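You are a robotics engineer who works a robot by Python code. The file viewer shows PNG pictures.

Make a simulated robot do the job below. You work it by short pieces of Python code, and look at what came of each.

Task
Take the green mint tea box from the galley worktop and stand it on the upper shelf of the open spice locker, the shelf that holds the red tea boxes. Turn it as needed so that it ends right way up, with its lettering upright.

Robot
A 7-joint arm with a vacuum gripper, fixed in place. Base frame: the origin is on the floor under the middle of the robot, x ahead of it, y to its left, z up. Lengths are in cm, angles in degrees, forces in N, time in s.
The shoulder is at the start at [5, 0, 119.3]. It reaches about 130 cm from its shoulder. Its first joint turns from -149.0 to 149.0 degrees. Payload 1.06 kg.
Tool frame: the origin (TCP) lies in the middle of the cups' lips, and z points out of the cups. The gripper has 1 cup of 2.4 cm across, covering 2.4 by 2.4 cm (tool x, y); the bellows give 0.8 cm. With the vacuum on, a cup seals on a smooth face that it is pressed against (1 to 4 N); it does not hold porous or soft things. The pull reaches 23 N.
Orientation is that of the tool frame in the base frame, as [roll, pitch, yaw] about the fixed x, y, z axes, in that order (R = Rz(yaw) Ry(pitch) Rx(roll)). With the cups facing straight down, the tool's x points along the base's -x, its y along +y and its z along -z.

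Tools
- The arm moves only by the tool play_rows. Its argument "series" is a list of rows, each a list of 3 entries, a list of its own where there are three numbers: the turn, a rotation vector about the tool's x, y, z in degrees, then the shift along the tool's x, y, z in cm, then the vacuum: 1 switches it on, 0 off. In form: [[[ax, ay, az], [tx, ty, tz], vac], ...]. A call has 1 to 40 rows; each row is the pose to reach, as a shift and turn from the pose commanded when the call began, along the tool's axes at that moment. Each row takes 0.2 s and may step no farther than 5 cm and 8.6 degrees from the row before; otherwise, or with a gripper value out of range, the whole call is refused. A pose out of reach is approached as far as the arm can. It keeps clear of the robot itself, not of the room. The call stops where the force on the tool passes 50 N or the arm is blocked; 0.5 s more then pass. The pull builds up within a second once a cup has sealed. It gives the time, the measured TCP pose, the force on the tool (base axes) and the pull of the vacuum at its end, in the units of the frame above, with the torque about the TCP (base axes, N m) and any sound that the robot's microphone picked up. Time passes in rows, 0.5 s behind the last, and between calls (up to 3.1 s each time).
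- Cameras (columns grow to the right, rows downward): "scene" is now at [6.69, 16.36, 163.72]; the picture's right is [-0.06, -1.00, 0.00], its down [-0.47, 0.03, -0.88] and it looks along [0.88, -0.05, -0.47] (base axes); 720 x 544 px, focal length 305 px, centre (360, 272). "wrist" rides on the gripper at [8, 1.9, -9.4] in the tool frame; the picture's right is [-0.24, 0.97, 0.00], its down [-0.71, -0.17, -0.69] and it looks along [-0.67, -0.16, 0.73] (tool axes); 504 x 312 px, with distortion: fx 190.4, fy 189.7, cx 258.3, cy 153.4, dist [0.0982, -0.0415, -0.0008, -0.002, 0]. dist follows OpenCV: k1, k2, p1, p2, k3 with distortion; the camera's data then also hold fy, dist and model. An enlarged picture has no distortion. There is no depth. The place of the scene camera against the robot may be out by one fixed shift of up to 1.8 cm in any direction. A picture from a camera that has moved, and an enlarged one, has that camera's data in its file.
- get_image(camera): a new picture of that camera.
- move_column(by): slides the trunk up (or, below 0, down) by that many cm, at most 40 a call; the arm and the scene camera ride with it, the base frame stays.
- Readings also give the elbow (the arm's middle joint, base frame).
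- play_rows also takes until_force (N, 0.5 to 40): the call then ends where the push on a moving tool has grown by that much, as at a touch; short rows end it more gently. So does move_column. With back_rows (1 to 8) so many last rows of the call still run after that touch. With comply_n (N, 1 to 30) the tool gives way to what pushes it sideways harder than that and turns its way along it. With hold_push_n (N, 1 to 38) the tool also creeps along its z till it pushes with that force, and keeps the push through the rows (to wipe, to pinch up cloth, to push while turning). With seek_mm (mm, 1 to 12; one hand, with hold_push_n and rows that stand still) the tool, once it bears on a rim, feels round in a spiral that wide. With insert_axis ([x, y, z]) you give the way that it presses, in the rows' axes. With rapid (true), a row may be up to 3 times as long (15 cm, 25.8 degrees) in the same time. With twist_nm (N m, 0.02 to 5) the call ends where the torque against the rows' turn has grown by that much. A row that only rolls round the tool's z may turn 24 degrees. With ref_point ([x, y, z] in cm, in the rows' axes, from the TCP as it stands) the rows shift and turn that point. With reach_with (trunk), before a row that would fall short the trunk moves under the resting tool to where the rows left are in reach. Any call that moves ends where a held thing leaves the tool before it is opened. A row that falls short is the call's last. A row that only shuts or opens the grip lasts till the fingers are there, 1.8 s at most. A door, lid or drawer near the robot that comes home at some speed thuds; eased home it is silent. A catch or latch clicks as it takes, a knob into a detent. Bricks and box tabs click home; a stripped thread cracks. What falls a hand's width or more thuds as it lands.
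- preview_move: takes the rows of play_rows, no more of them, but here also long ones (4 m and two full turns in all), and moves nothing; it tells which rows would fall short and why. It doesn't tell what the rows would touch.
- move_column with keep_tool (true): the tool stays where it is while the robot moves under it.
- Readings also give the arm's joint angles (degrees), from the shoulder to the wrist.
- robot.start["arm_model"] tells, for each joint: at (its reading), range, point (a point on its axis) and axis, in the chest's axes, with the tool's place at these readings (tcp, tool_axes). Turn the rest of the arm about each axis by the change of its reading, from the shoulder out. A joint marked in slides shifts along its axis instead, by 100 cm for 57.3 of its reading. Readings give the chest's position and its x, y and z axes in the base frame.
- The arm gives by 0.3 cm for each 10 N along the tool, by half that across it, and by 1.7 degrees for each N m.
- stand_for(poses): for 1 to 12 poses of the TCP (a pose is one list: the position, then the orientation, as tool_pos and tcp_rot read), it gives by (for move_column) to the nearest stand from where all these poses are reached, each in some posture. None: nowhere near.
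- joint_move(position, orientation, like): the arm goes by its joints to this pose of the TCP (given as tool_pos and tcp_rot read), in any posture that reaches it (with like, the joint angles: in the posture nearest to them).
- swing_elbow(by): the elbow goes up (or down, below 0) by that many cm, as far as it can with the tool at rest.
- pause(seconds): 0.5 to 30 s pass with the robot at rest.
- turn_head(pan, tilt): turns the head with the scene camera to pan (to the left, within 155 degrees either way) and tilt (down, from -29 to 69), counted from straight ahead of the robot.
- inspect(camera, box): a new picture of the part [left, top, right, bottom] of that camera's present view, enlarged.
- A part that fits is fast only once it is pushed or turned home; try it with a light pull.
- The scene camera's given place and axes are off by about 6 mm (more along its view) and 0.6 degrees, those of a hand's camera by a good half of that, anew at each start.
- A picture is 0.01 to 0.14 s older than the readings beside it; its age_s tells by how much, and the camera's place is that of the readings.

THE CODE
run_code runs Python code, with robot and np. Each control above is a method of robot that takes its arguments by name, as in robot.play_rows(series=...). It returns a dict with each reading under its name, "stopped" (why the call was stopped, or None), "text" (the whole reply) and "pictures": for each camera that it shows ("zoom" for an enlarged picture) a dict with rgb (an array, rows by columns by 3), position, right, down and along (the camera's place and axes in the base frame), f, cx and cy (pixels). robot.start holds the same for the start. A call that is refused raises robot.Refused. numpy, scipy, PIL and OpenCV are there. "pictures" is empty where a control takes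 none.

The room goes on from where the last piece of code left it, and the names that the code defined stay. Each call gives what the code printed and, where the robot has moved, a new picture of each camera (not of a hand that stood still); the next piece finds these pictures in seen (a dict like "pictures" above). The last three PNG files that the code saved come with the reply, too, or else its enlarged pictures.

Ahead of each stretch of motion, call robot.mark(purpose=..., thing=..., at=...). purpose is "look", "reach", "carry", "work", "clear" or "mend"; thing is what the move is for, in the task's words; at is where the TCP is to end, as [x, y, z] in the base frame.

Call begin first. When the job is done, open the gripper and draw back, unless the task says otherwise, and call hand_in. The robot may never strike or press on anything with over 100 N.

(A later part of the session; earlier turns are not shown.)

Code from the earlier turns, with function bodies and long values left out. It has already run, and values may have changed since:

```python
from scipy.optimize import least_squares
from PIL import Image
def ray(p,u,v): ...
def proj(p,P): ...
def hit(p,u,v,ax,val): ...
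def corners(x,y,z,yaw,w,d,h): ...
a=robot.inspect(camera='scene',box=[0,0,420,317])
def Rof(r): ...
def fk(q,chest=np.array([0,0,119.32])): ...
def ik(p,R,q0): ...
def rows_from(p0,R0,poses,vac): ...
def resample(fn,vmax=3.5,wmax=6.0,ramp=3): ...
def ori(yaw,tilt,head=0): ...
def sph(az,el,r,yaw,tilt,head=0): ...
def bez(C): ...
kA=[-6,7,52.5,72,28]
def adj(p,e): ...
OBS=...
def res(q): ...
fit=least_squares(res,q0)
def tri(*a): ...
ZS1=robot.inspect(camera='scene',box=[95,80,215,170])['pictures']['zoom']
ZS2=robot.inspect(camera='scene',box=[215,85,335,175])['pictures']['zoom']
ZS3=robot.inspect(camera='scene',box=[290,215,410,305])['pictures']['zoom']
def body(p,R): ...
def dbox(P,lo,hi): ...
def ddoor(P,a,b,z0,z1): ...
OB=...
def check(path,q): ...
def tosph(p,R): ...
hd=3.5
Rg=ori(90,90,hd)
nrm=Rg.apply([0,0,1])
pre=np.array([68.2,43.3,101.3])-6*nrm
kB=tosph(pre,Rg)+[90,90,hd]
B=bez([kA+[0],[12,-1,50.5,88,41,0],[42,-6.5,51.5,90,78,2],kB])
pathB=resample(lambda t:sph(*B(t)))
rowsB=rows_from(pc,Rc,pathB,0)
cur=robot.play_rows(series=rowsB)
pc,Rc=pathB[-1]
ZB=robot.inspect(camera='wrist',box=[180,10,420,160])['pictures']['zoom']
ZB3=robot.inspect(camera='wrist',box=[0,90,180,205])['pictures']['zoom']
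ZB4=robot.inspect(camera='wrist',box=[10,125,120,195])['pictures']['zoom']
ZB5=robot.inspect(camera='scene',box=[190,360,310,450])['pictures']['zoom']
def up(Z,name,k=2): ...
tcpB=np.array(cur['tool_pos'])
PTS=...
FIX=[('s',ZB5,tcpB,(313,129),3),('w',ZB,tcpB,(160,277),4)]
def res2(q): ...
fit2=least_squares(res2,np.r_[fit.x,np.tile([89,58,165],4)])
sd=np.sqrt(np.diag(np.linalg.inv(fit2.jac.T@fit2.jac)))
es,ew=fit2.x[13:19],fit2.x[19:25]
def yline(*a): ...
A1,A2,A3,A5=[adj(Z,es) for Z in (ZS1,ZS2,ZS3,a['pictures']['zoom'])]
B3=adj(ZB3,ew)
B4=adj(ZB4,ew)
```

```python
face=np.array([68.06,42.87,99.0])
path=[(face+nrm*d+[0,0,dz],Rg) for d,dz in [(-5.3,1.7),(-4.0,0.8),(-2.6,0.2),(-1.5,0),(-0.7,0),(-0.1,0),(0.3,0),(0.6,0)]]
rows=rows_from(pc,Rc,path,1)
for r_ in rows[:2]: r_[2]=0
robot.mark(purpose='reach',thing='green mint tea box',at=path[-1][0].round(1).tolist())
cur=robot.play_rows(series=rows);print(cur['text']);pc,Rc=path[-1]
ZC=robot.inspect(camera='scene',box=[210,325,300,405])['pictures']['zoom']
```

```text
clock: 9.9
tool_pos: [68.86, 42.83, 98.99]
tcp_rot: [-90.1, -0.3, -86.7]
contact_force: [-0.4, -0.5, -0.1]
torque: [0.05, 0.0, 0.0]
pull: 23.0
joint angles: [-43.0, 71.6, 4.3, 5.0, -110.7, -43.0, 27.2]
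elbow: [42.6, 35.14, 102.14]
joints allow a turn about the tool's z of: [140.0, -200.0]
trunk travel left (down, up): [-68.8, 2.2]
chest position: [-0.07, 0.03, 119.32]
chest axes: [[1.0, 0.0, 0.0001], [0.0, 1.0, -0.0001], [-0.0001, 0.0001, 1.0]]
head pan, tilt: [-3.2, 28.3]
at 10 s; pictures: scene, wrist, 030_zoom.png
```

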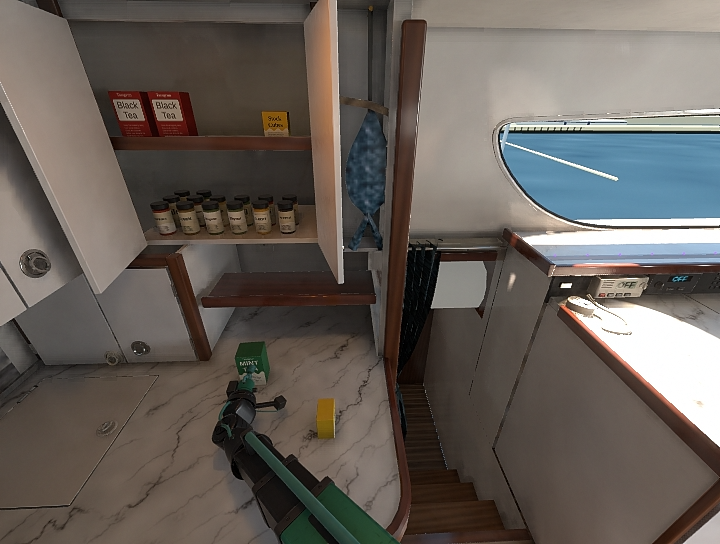

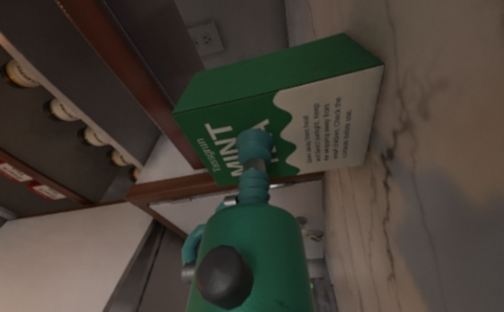

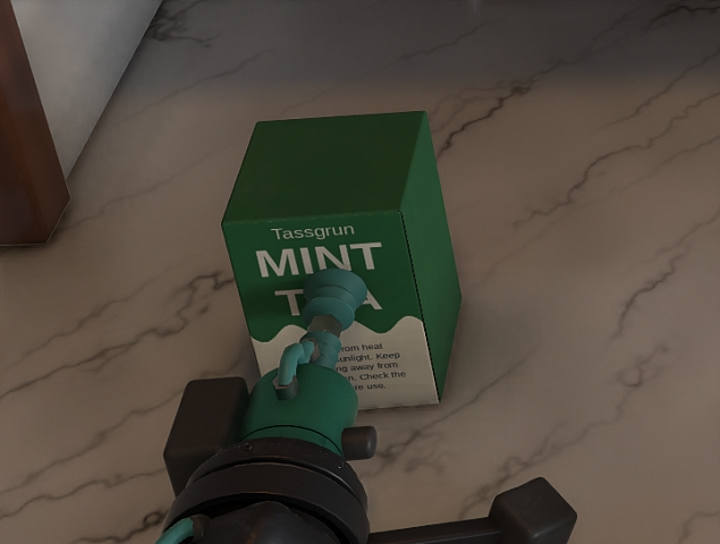

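```python
WC=robot.get_image(camera='wrist')['pictures']['wrist'];ZCw=robot.inspect(camera='wrist',box=[150,20,410,200])['pictures']['zoom'];curC=cur
B=bez([list(pc)+[hd],[68.2,43,130,2],[67,45,165,0],[79,45.3,165,0]])
def fn(t):
    v=B(t);return v[:3],ori(90,90,v[3])
path=resample(fn,vmax=3.6,ramp=4)
OB['locker']=lambda P:dbox(P,[86.5,3,128],[110,130,155.6]);OB.pop('green')
check(path,cur['joint angles'])
rows=rows_from(pc,Rc,path,1);pv=robot.preview_move(series=rows)['text'];print(pv)
if 'every row is in reach' in pv:
    robot.mark(purpose='carry',thing='green mint tea box',at=[90.8,45.3,160.8])
    cur=robot.play_rows(series=rows);print(cur['text']);pc,Rc=path[-1]
    WD=robot.get_image(camera='wrist')['pictures']['wrist'];ZDw=robot.inspect(camera='wrist',box=[150,20,410,200])['pictures']['zoom'];curD=cur
    ZD=robot.inspect(camera='scene',box=[130,55,310,190])['pictures']['zoom']
    up(ZCw,'c.png');up(ZDw,'d.png');up(ZD,'ds.png',1)
```

```text
0 [68.6 42.9 99.7] [ -43.   72.    5.    5. -110.  -43.   27.]
1 [ 68.6  42.9 101.1] [ -43.   73.    4.    4. -109.  -43.   25.]
2 [ 68.6  42.9 103.2] [ -43.   75.    4.    4. -107.  -42.   22.]
3 [ 68.5  43.  106. ] [ -43.   78.    4.    4. -104.  -42.   19.]
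4 [ 68.5  43.  109.5] [ -44.   81.    4.    4. -101.  -41.   14.]
5 [ 68.5  43.1 113. ] [-44.  84.   4.   4. -97. -41.   9.]
6 [ 68.4  43.1 116.5] [-44.  87.   4.   4. -93. -41.   4.]
7 [ 68.4  43.2 120. ] [-44.  91.   4.   4. -89. -41.  -1.]
8 [ 68.4  43.3 123.5] [-44.  94.   4.   4. -86. -42.  -6.]
9 [ 68.4  43.4 127. ] [-44.  97.   4.   4. -82. -42. -11.]
10 [ 68.5  43.5 130.5] [-44. 100.   4.   4. -79. -43. -15.]
11 [ 68.6  43.6 134. ] [-44. 103.   4.   4. -76. -44. -19.]
12 [ 68.7  43.8 137.5] [-44. 106.   5.   5. -73. -45. -23.]
13 [ 68.9  43.9 141. ] [-44. 109.   5.   5. -71. -46. -27.]
14 [ 69.2  44.1 144.5] [-44. 112.   6.   6. -68. -47. -30.]
15 [ 69.6  44.2 148. ] [-44. 114.   6.   6. -66. -48. -34.]
16 [ 70.2  44.4 151.4] [-44. 117.   7.   7. -64. -49. -36.]
17 [ 70.9  44.6 154.8] [-44. 119.   7.   7. -63. -50. -39.]
18 [ 71.9  44.8 158.2] [-43. 121.   8.   8. -61. -51. -41.]
19 [ 73.4  45.  161.4] [-42. 122.   9.   9. -60. -51. -43.]
20 [ 75.2  45.1 163.5] [-42. 123.   9.   9. -58. -51. -44.]
21 [ 76.9  45.2 164.6] [-41. 123.  10.  10. -58. -51. -45.]
22 [ 78.3  45.3 165. ] [-40. 123.  10.  10. -57. -50. -45.]
23 [ 79.   45.3 165. ] [-40. 123.  10.  10. -57. -50. -45.]
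{'top': (2.4, 'wrist', 0), 'fid': (3.8, 'arm', 0), 'post': (30.5, 'cam', 0), 'yellow': (7.5, 'cam', 0), 'doorR': (13.1, 'cam', 23), 'doorL': (13.4, 'wrist', 22), 'lowshelf': (9.5, 'cup', 3), 'locker': (11.6, 'cup', 23)}
every row is in reach
clock: 15.1
tool_pos: [79.14, 45.27, 165.15]
tcp_rot: [-89.9, -0.1, -90.1]
contact_force: [-0.4, 0.5, -1.6]
torque: [0.0, 0.01, -0.01]
pull: 23.3
joint angles: [-39.6, 122.7, 10.2, 10.8, -56.9, -49.6, -45.3]
elbow: [53.22, 39.82, 159.42]
joints allow a turn about the tool's z of: [210.0, -120.0]
trunk travel left (down, up): [-68.8, 2.2]
chest position: [-0.05, 0.05, 119.32]
chest axes: [[1.0, 0.0, -0.0001], [0.0, 1.0, -0.0002], [0.0001, 0.0002, 1.0]]
head pan, tilt: [-3.2, 28.3]
at 15 s; pictures: scene, wrist, c.png, d.png, ds.png
```

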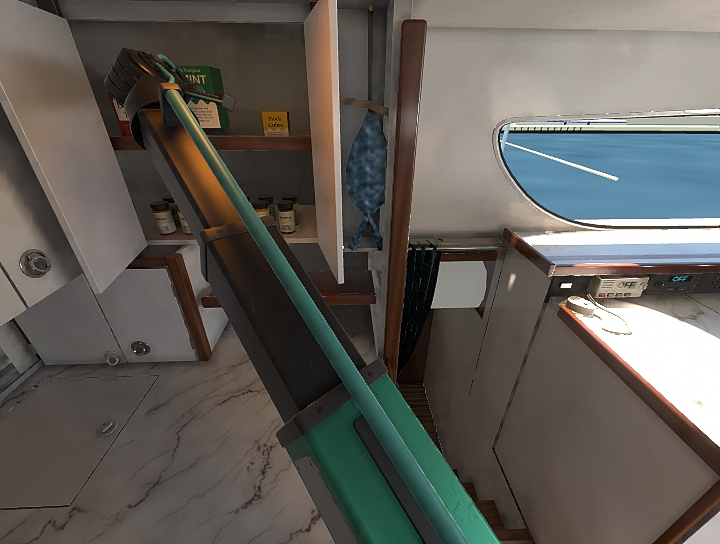

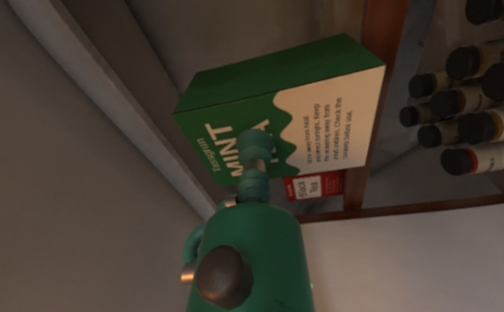

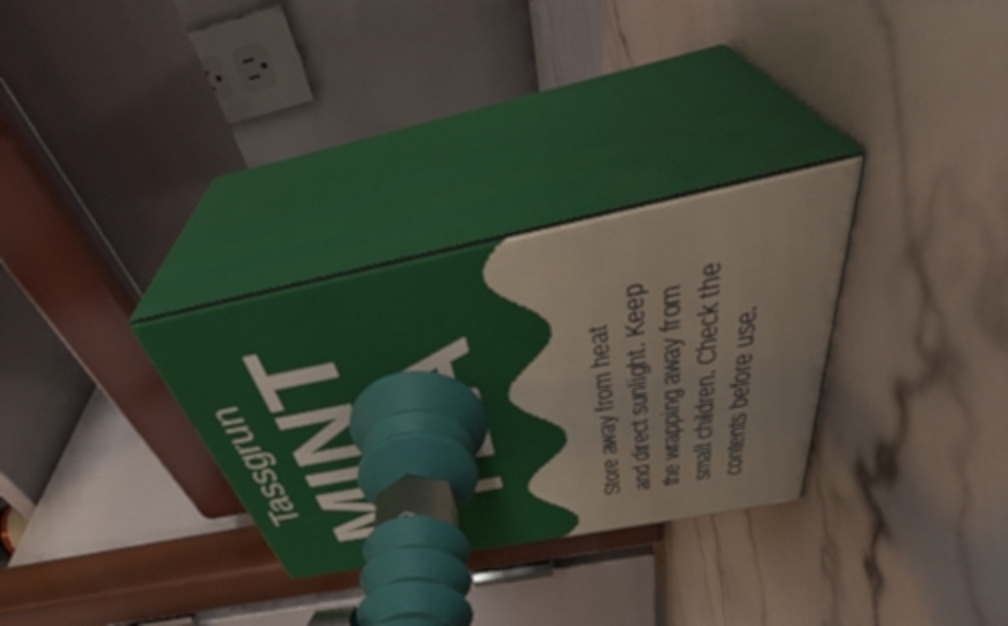

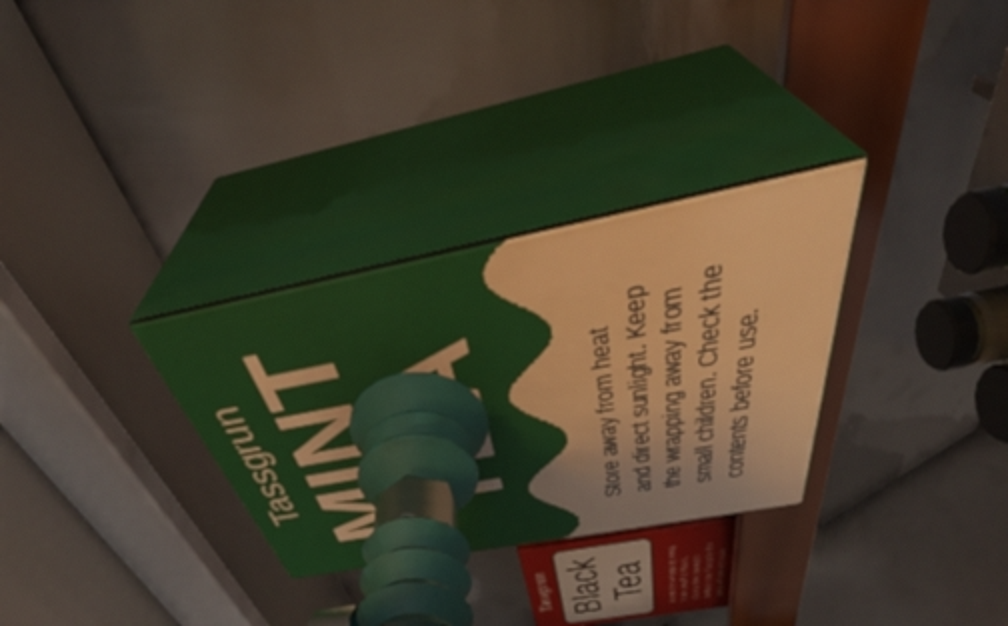

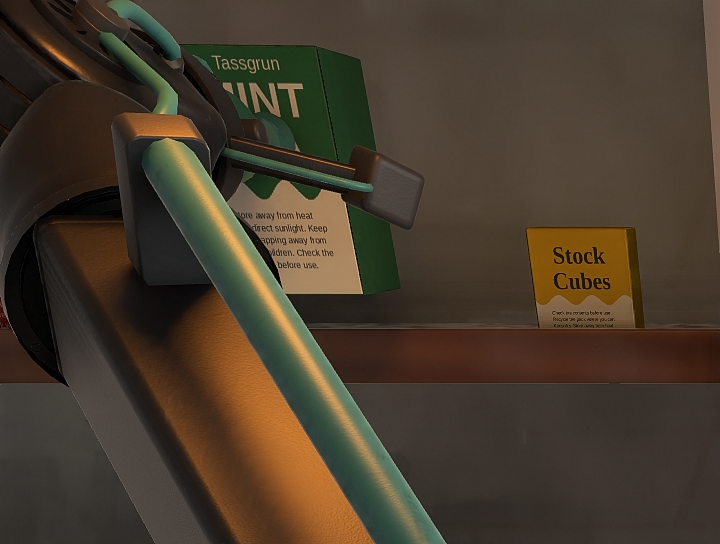

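```python
D=adj(ZDw,ew);DS=adj(ZD,es)
print('rail top front',yline((A1,(400,343)),(B4,(47,0)),(B4,(422,263)),(D,(397,0)),(D,(365,310))))
print('rail bot front',yline((A1,(400,424)),(B4,(117,0)),(B4,(452,254)),(D,(464,0)),(D,(398,310))))
print('box corners',tri((D,(434,77)),(DS,(363,294))),tri((D,(364,22)),(DS,(400,288))),tri((D,(65,161)),(DS,(317,45))),tri((D,(109,88)),(DS,(361,59))))
print('yellow',hit(A2,277,160,0,90),hit(A2,429,160,0,90))
ZE=robot.inspect(camera='wrist',box=[160,0,504,230])['pictures']['zoom'];up(ZE,'e.png')
```

```text
rail top front (array([ 88.26, 155.64]), array([-0.21,  0.02,  0.04,  0.07,  0.13]))
rail bot front (array([ 88.24, 152.61]), array([-0.2 , -0.12,  0.19,  0.11,  0.07]))
box corners (array([ 79.63,  42.33, 157.91]), [0.1, 0.1]) (array([ 85.77,  42.31, 157.89]), [0.15, 0.15]) (array([ 78.69,  41.89, 168.89]), [0.14, 0.14]) (array([ 84.14,  41.74, 168.75]), [0.11, 0.11])
yellow [ 90.          35.91341731 160.96385456] [ 90.          29.9181496  161.00840749]
at 15 s; pictures: e.png
```

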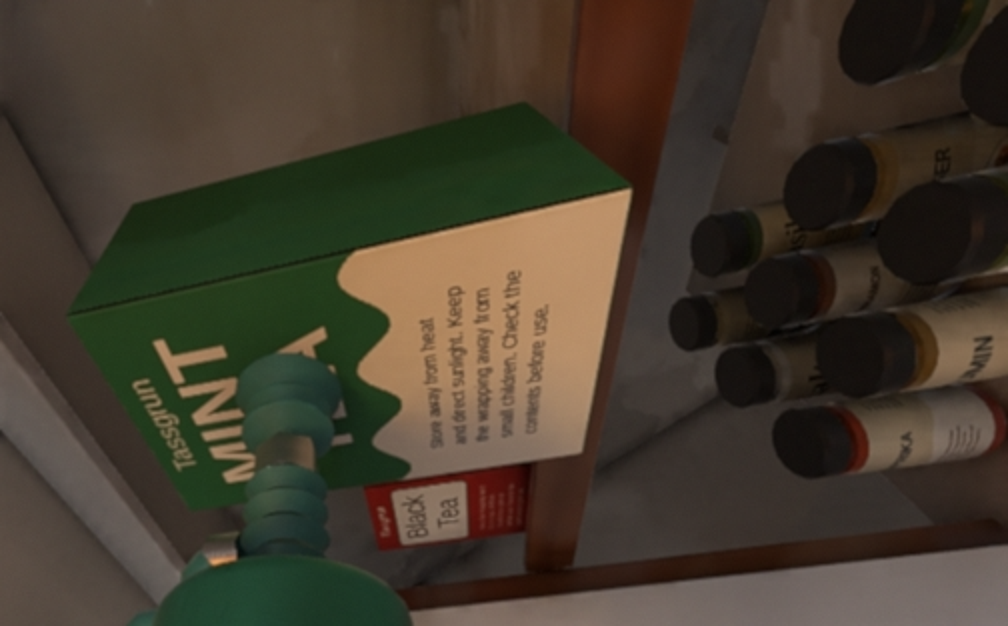

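```python
Rp=ori(90,90,0)
path=[(np.array([x,45.3,z]),Rp) for x,z in [(80,165),(82,164.9),(84.6,164.8),(87.2,164.7),(89.3,164.55),(90.5,164.1),(90.8,163.2),(90.8,162.2),(90.8,161.7)]]
robot.mark(purpose='carry',thing='green mint tea box',at=[90.8,45.3,160.9])
cur=robot.play_rows(series=rows_from(pc,Rc,path,1));print(cur['text']);pc,Rc=path[-1]
if cur['stopped'] is None and cur['pull']>15 and np.linalg.norm(cur['contact_force'])<4:
    path=[(np.array([90.8,45.3,z]),Rp) for z in np.arange(161.5,160.2,-0.2)]
    cur=robot.play_rows(series=rows_from(pc,Rc,path,1),until_force=2.5);print(cur['text'])
ZFw=robot.inspect(camera='wrist',box=[150,20,410,200])['pictures']['zoom'];ZF=robot.inspect(camera='scene',box=[130,55,310,190])['pictures']['zoom']
up(ZFw,'f.png');up(ZF,'fs.png',1)
```

```text
clock: 17.1
tool_pos: [91.02, 45.28, 161.56]
tcp_rot: [-89.8, -0.1, -90.1]
contact_force: [-0.3, -0.5, -2.6]
torque: [-0.01, 0.05, 0.03]
pull: 22.6
joint angles: [-34.2, 117.7, 12.1, 12.6, -55.9, -43.0, -43.0]
elbow: [64.51, 39.98, 156.98]
joints allow a turn about the tool's z of: [210.0, -130.0]
trunk travel left (down, up): [-68.8, 2.2]
chest position: [-0.05, 0.05, 119.32]
chest axes: [[1.0, 0.0, -0.0001], [0.0, 1.0, -0.0002], [0.0001, 0.0002, 1.0]]
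head pan, tilt: [-3.2, 28.3]
clock: 18.8
tool_pos: [90.85, 45.33, 160.94]
tcp_rot: [-89.8, -0.2, -90.2]
contact_force: [0.7, -0.5, 0.0]
torque: [-0.04, 0.0, -0.01]
pull: 22.9
joint angles: [-34.3, 117.3, 12.0, 12.5, -56.3, -42.7, -42.5]
elbow: [64.28, 40.32, 156.45]
joints allow a turn about the tool's z of: [210.0, -130.0]
trunk travel left (down, up): [-68.8, 2.2]
chest position: [-0.07, 0.03, 119.32]
chest axes: [[1.0, -0.0001, 0.0001], [0.0001, 1.0, -0.0001], [-0.0001, 0.0001, 1.0]]
head pan, tilt: [-3.2, 28.3]
stopped in row 6: the force on the tool changed by as much as was asked; the commanded pose now lies on the row's line, as far along as the tool got
at 19 s; pictures: scene, wrist, f.png, fs.png
```

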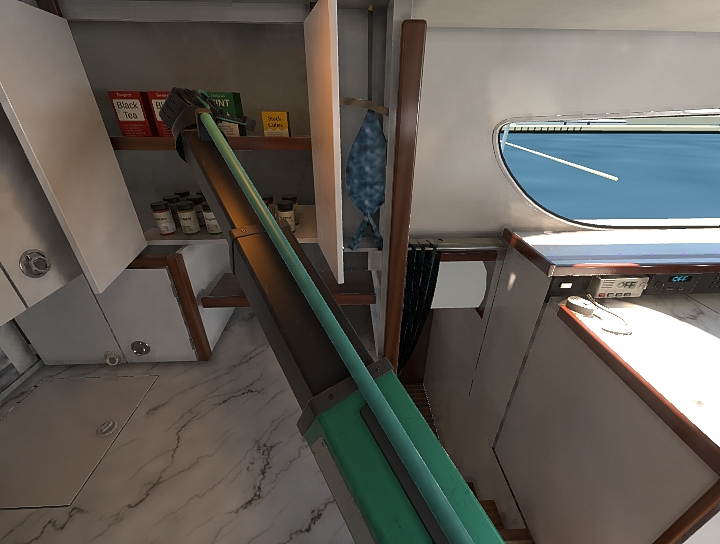

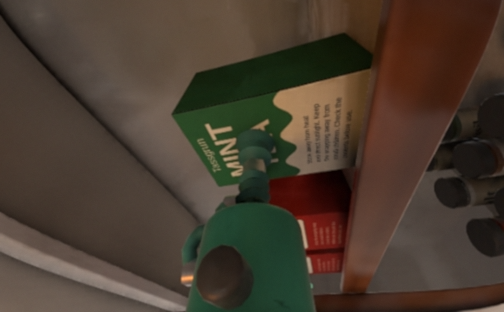

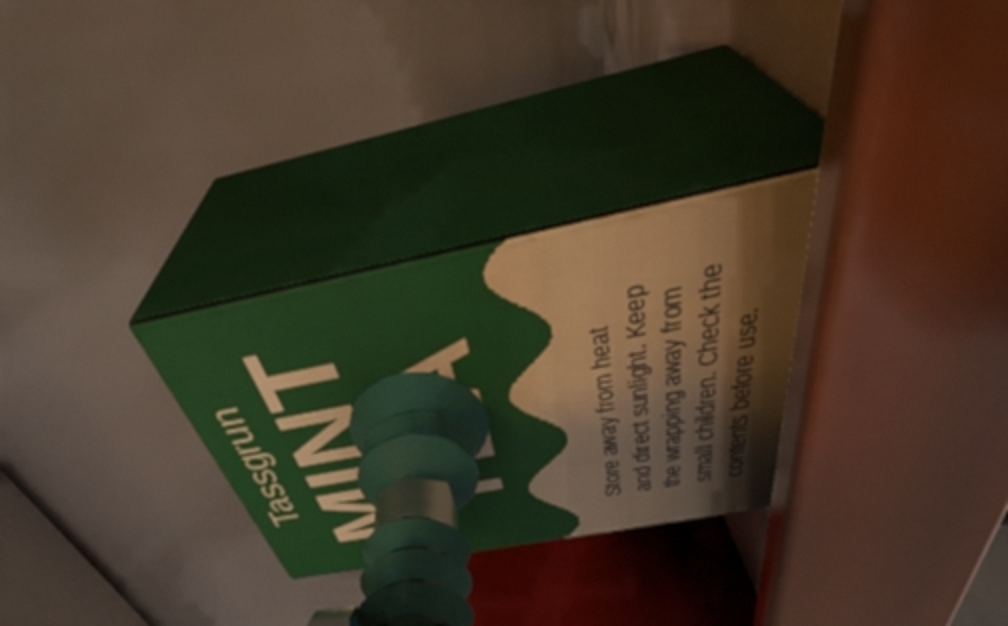

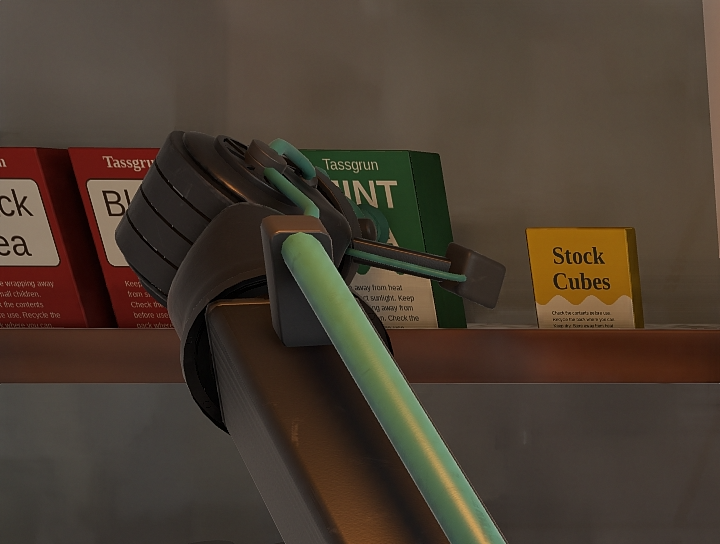

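```python
pc=np.array([90.8,45.3,cur['tool_pos'][2]])
robot.mark(purpose='clear',thing='green mint tea box',at=[71,45.3,157])
cur=robot.play_rows(series=[[[0,0,0],[0,0,0],0]]);print(cur['pull'],cur['contact_force'])
if cur['pull']<2:
    path=[(np.array([x,45.3,pc[2]+dz]),Rp) for x,dz in [(90.3,0),(89,0),(86.7,0),(83.5,0),(80,-0.5),(76.7,-1.5),(74,-2.6),(72,-3.5),(71,-3.94)]]
    cur=robot.play_rows(series=rows_from(pc,Rc,path,0));print(cur['text'])
    ZG=robot.inspect(camera='scene',box=[130,55,310,190])['pictures']['zoom'];ZGw=robot.inspect(camera='wrist',box=[80,0,380,190])['pictures']['zoom']
    up(ZG,'gs.png',1);up(ZGw,'g.png')
```

```text
0.1 [0.4, 0.2, -0.1]
clock: 21.7
tool_pos: [70.82, 45.37, 157.0]
tcp_rot: [-89.8, -0.3, -90.1]
contact_force: [-0.5, 1.0, -0.6]
torque: [-0.01, -0.01, 0.02]
pull: 0.0
joint angles: [-44.2, 120.1, 7.5, 8.0, -63.0, -51.6, -39.7]
elbow: [45.23, 39.45, 152.17]
joints allow a turn about the tool's z of: [210.0, -130.0]
trunk travel left (down, up): [-68.8, 2.2]
chest position: [-0.07, 0.03, 119.32]
chest axes: [[1.0, 0.0, 0.0001], [0.0, 1.0, -0.0001], [-0.0001, 0.0001, 1.0]]
head pan, tilt: [-3.2, 28.3]
at 22 s; pictures: scene, wrist, gs.png, g.png
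```

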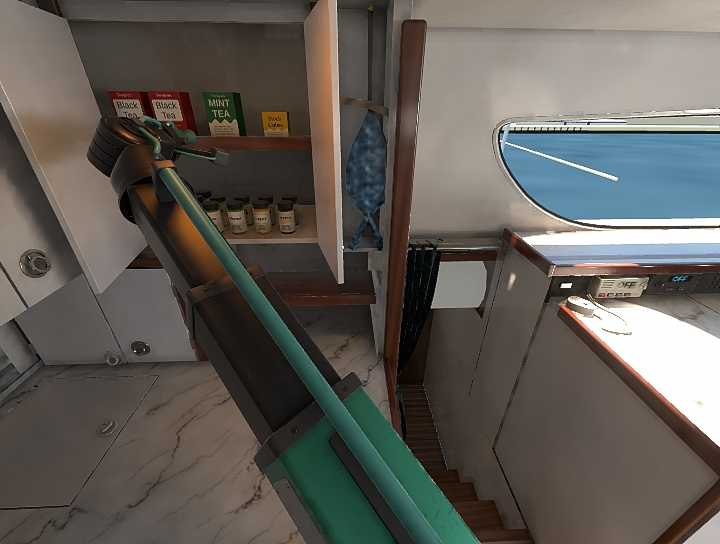

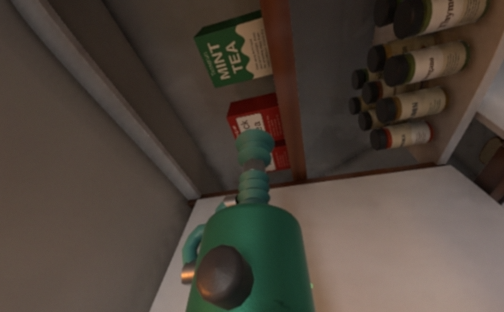

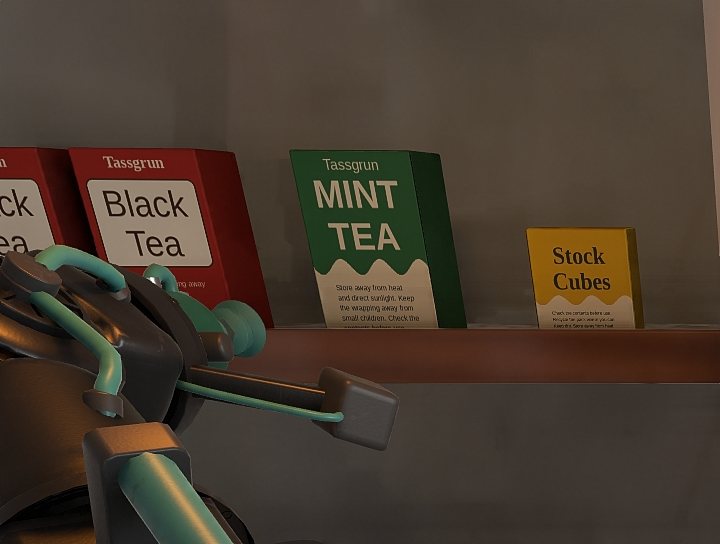

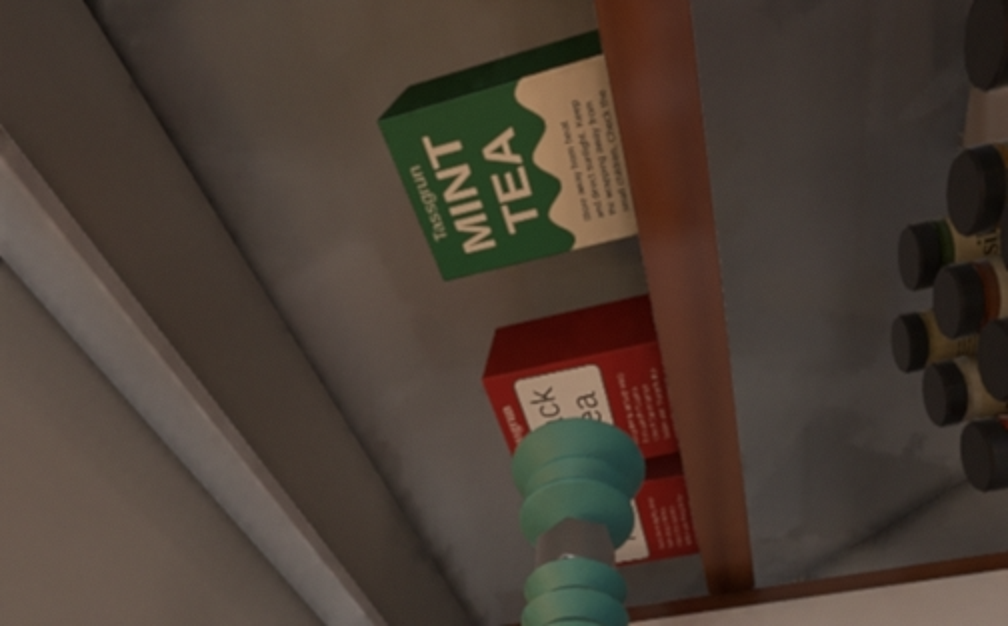

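Request:
hand_in()

```text
Handed in.
```

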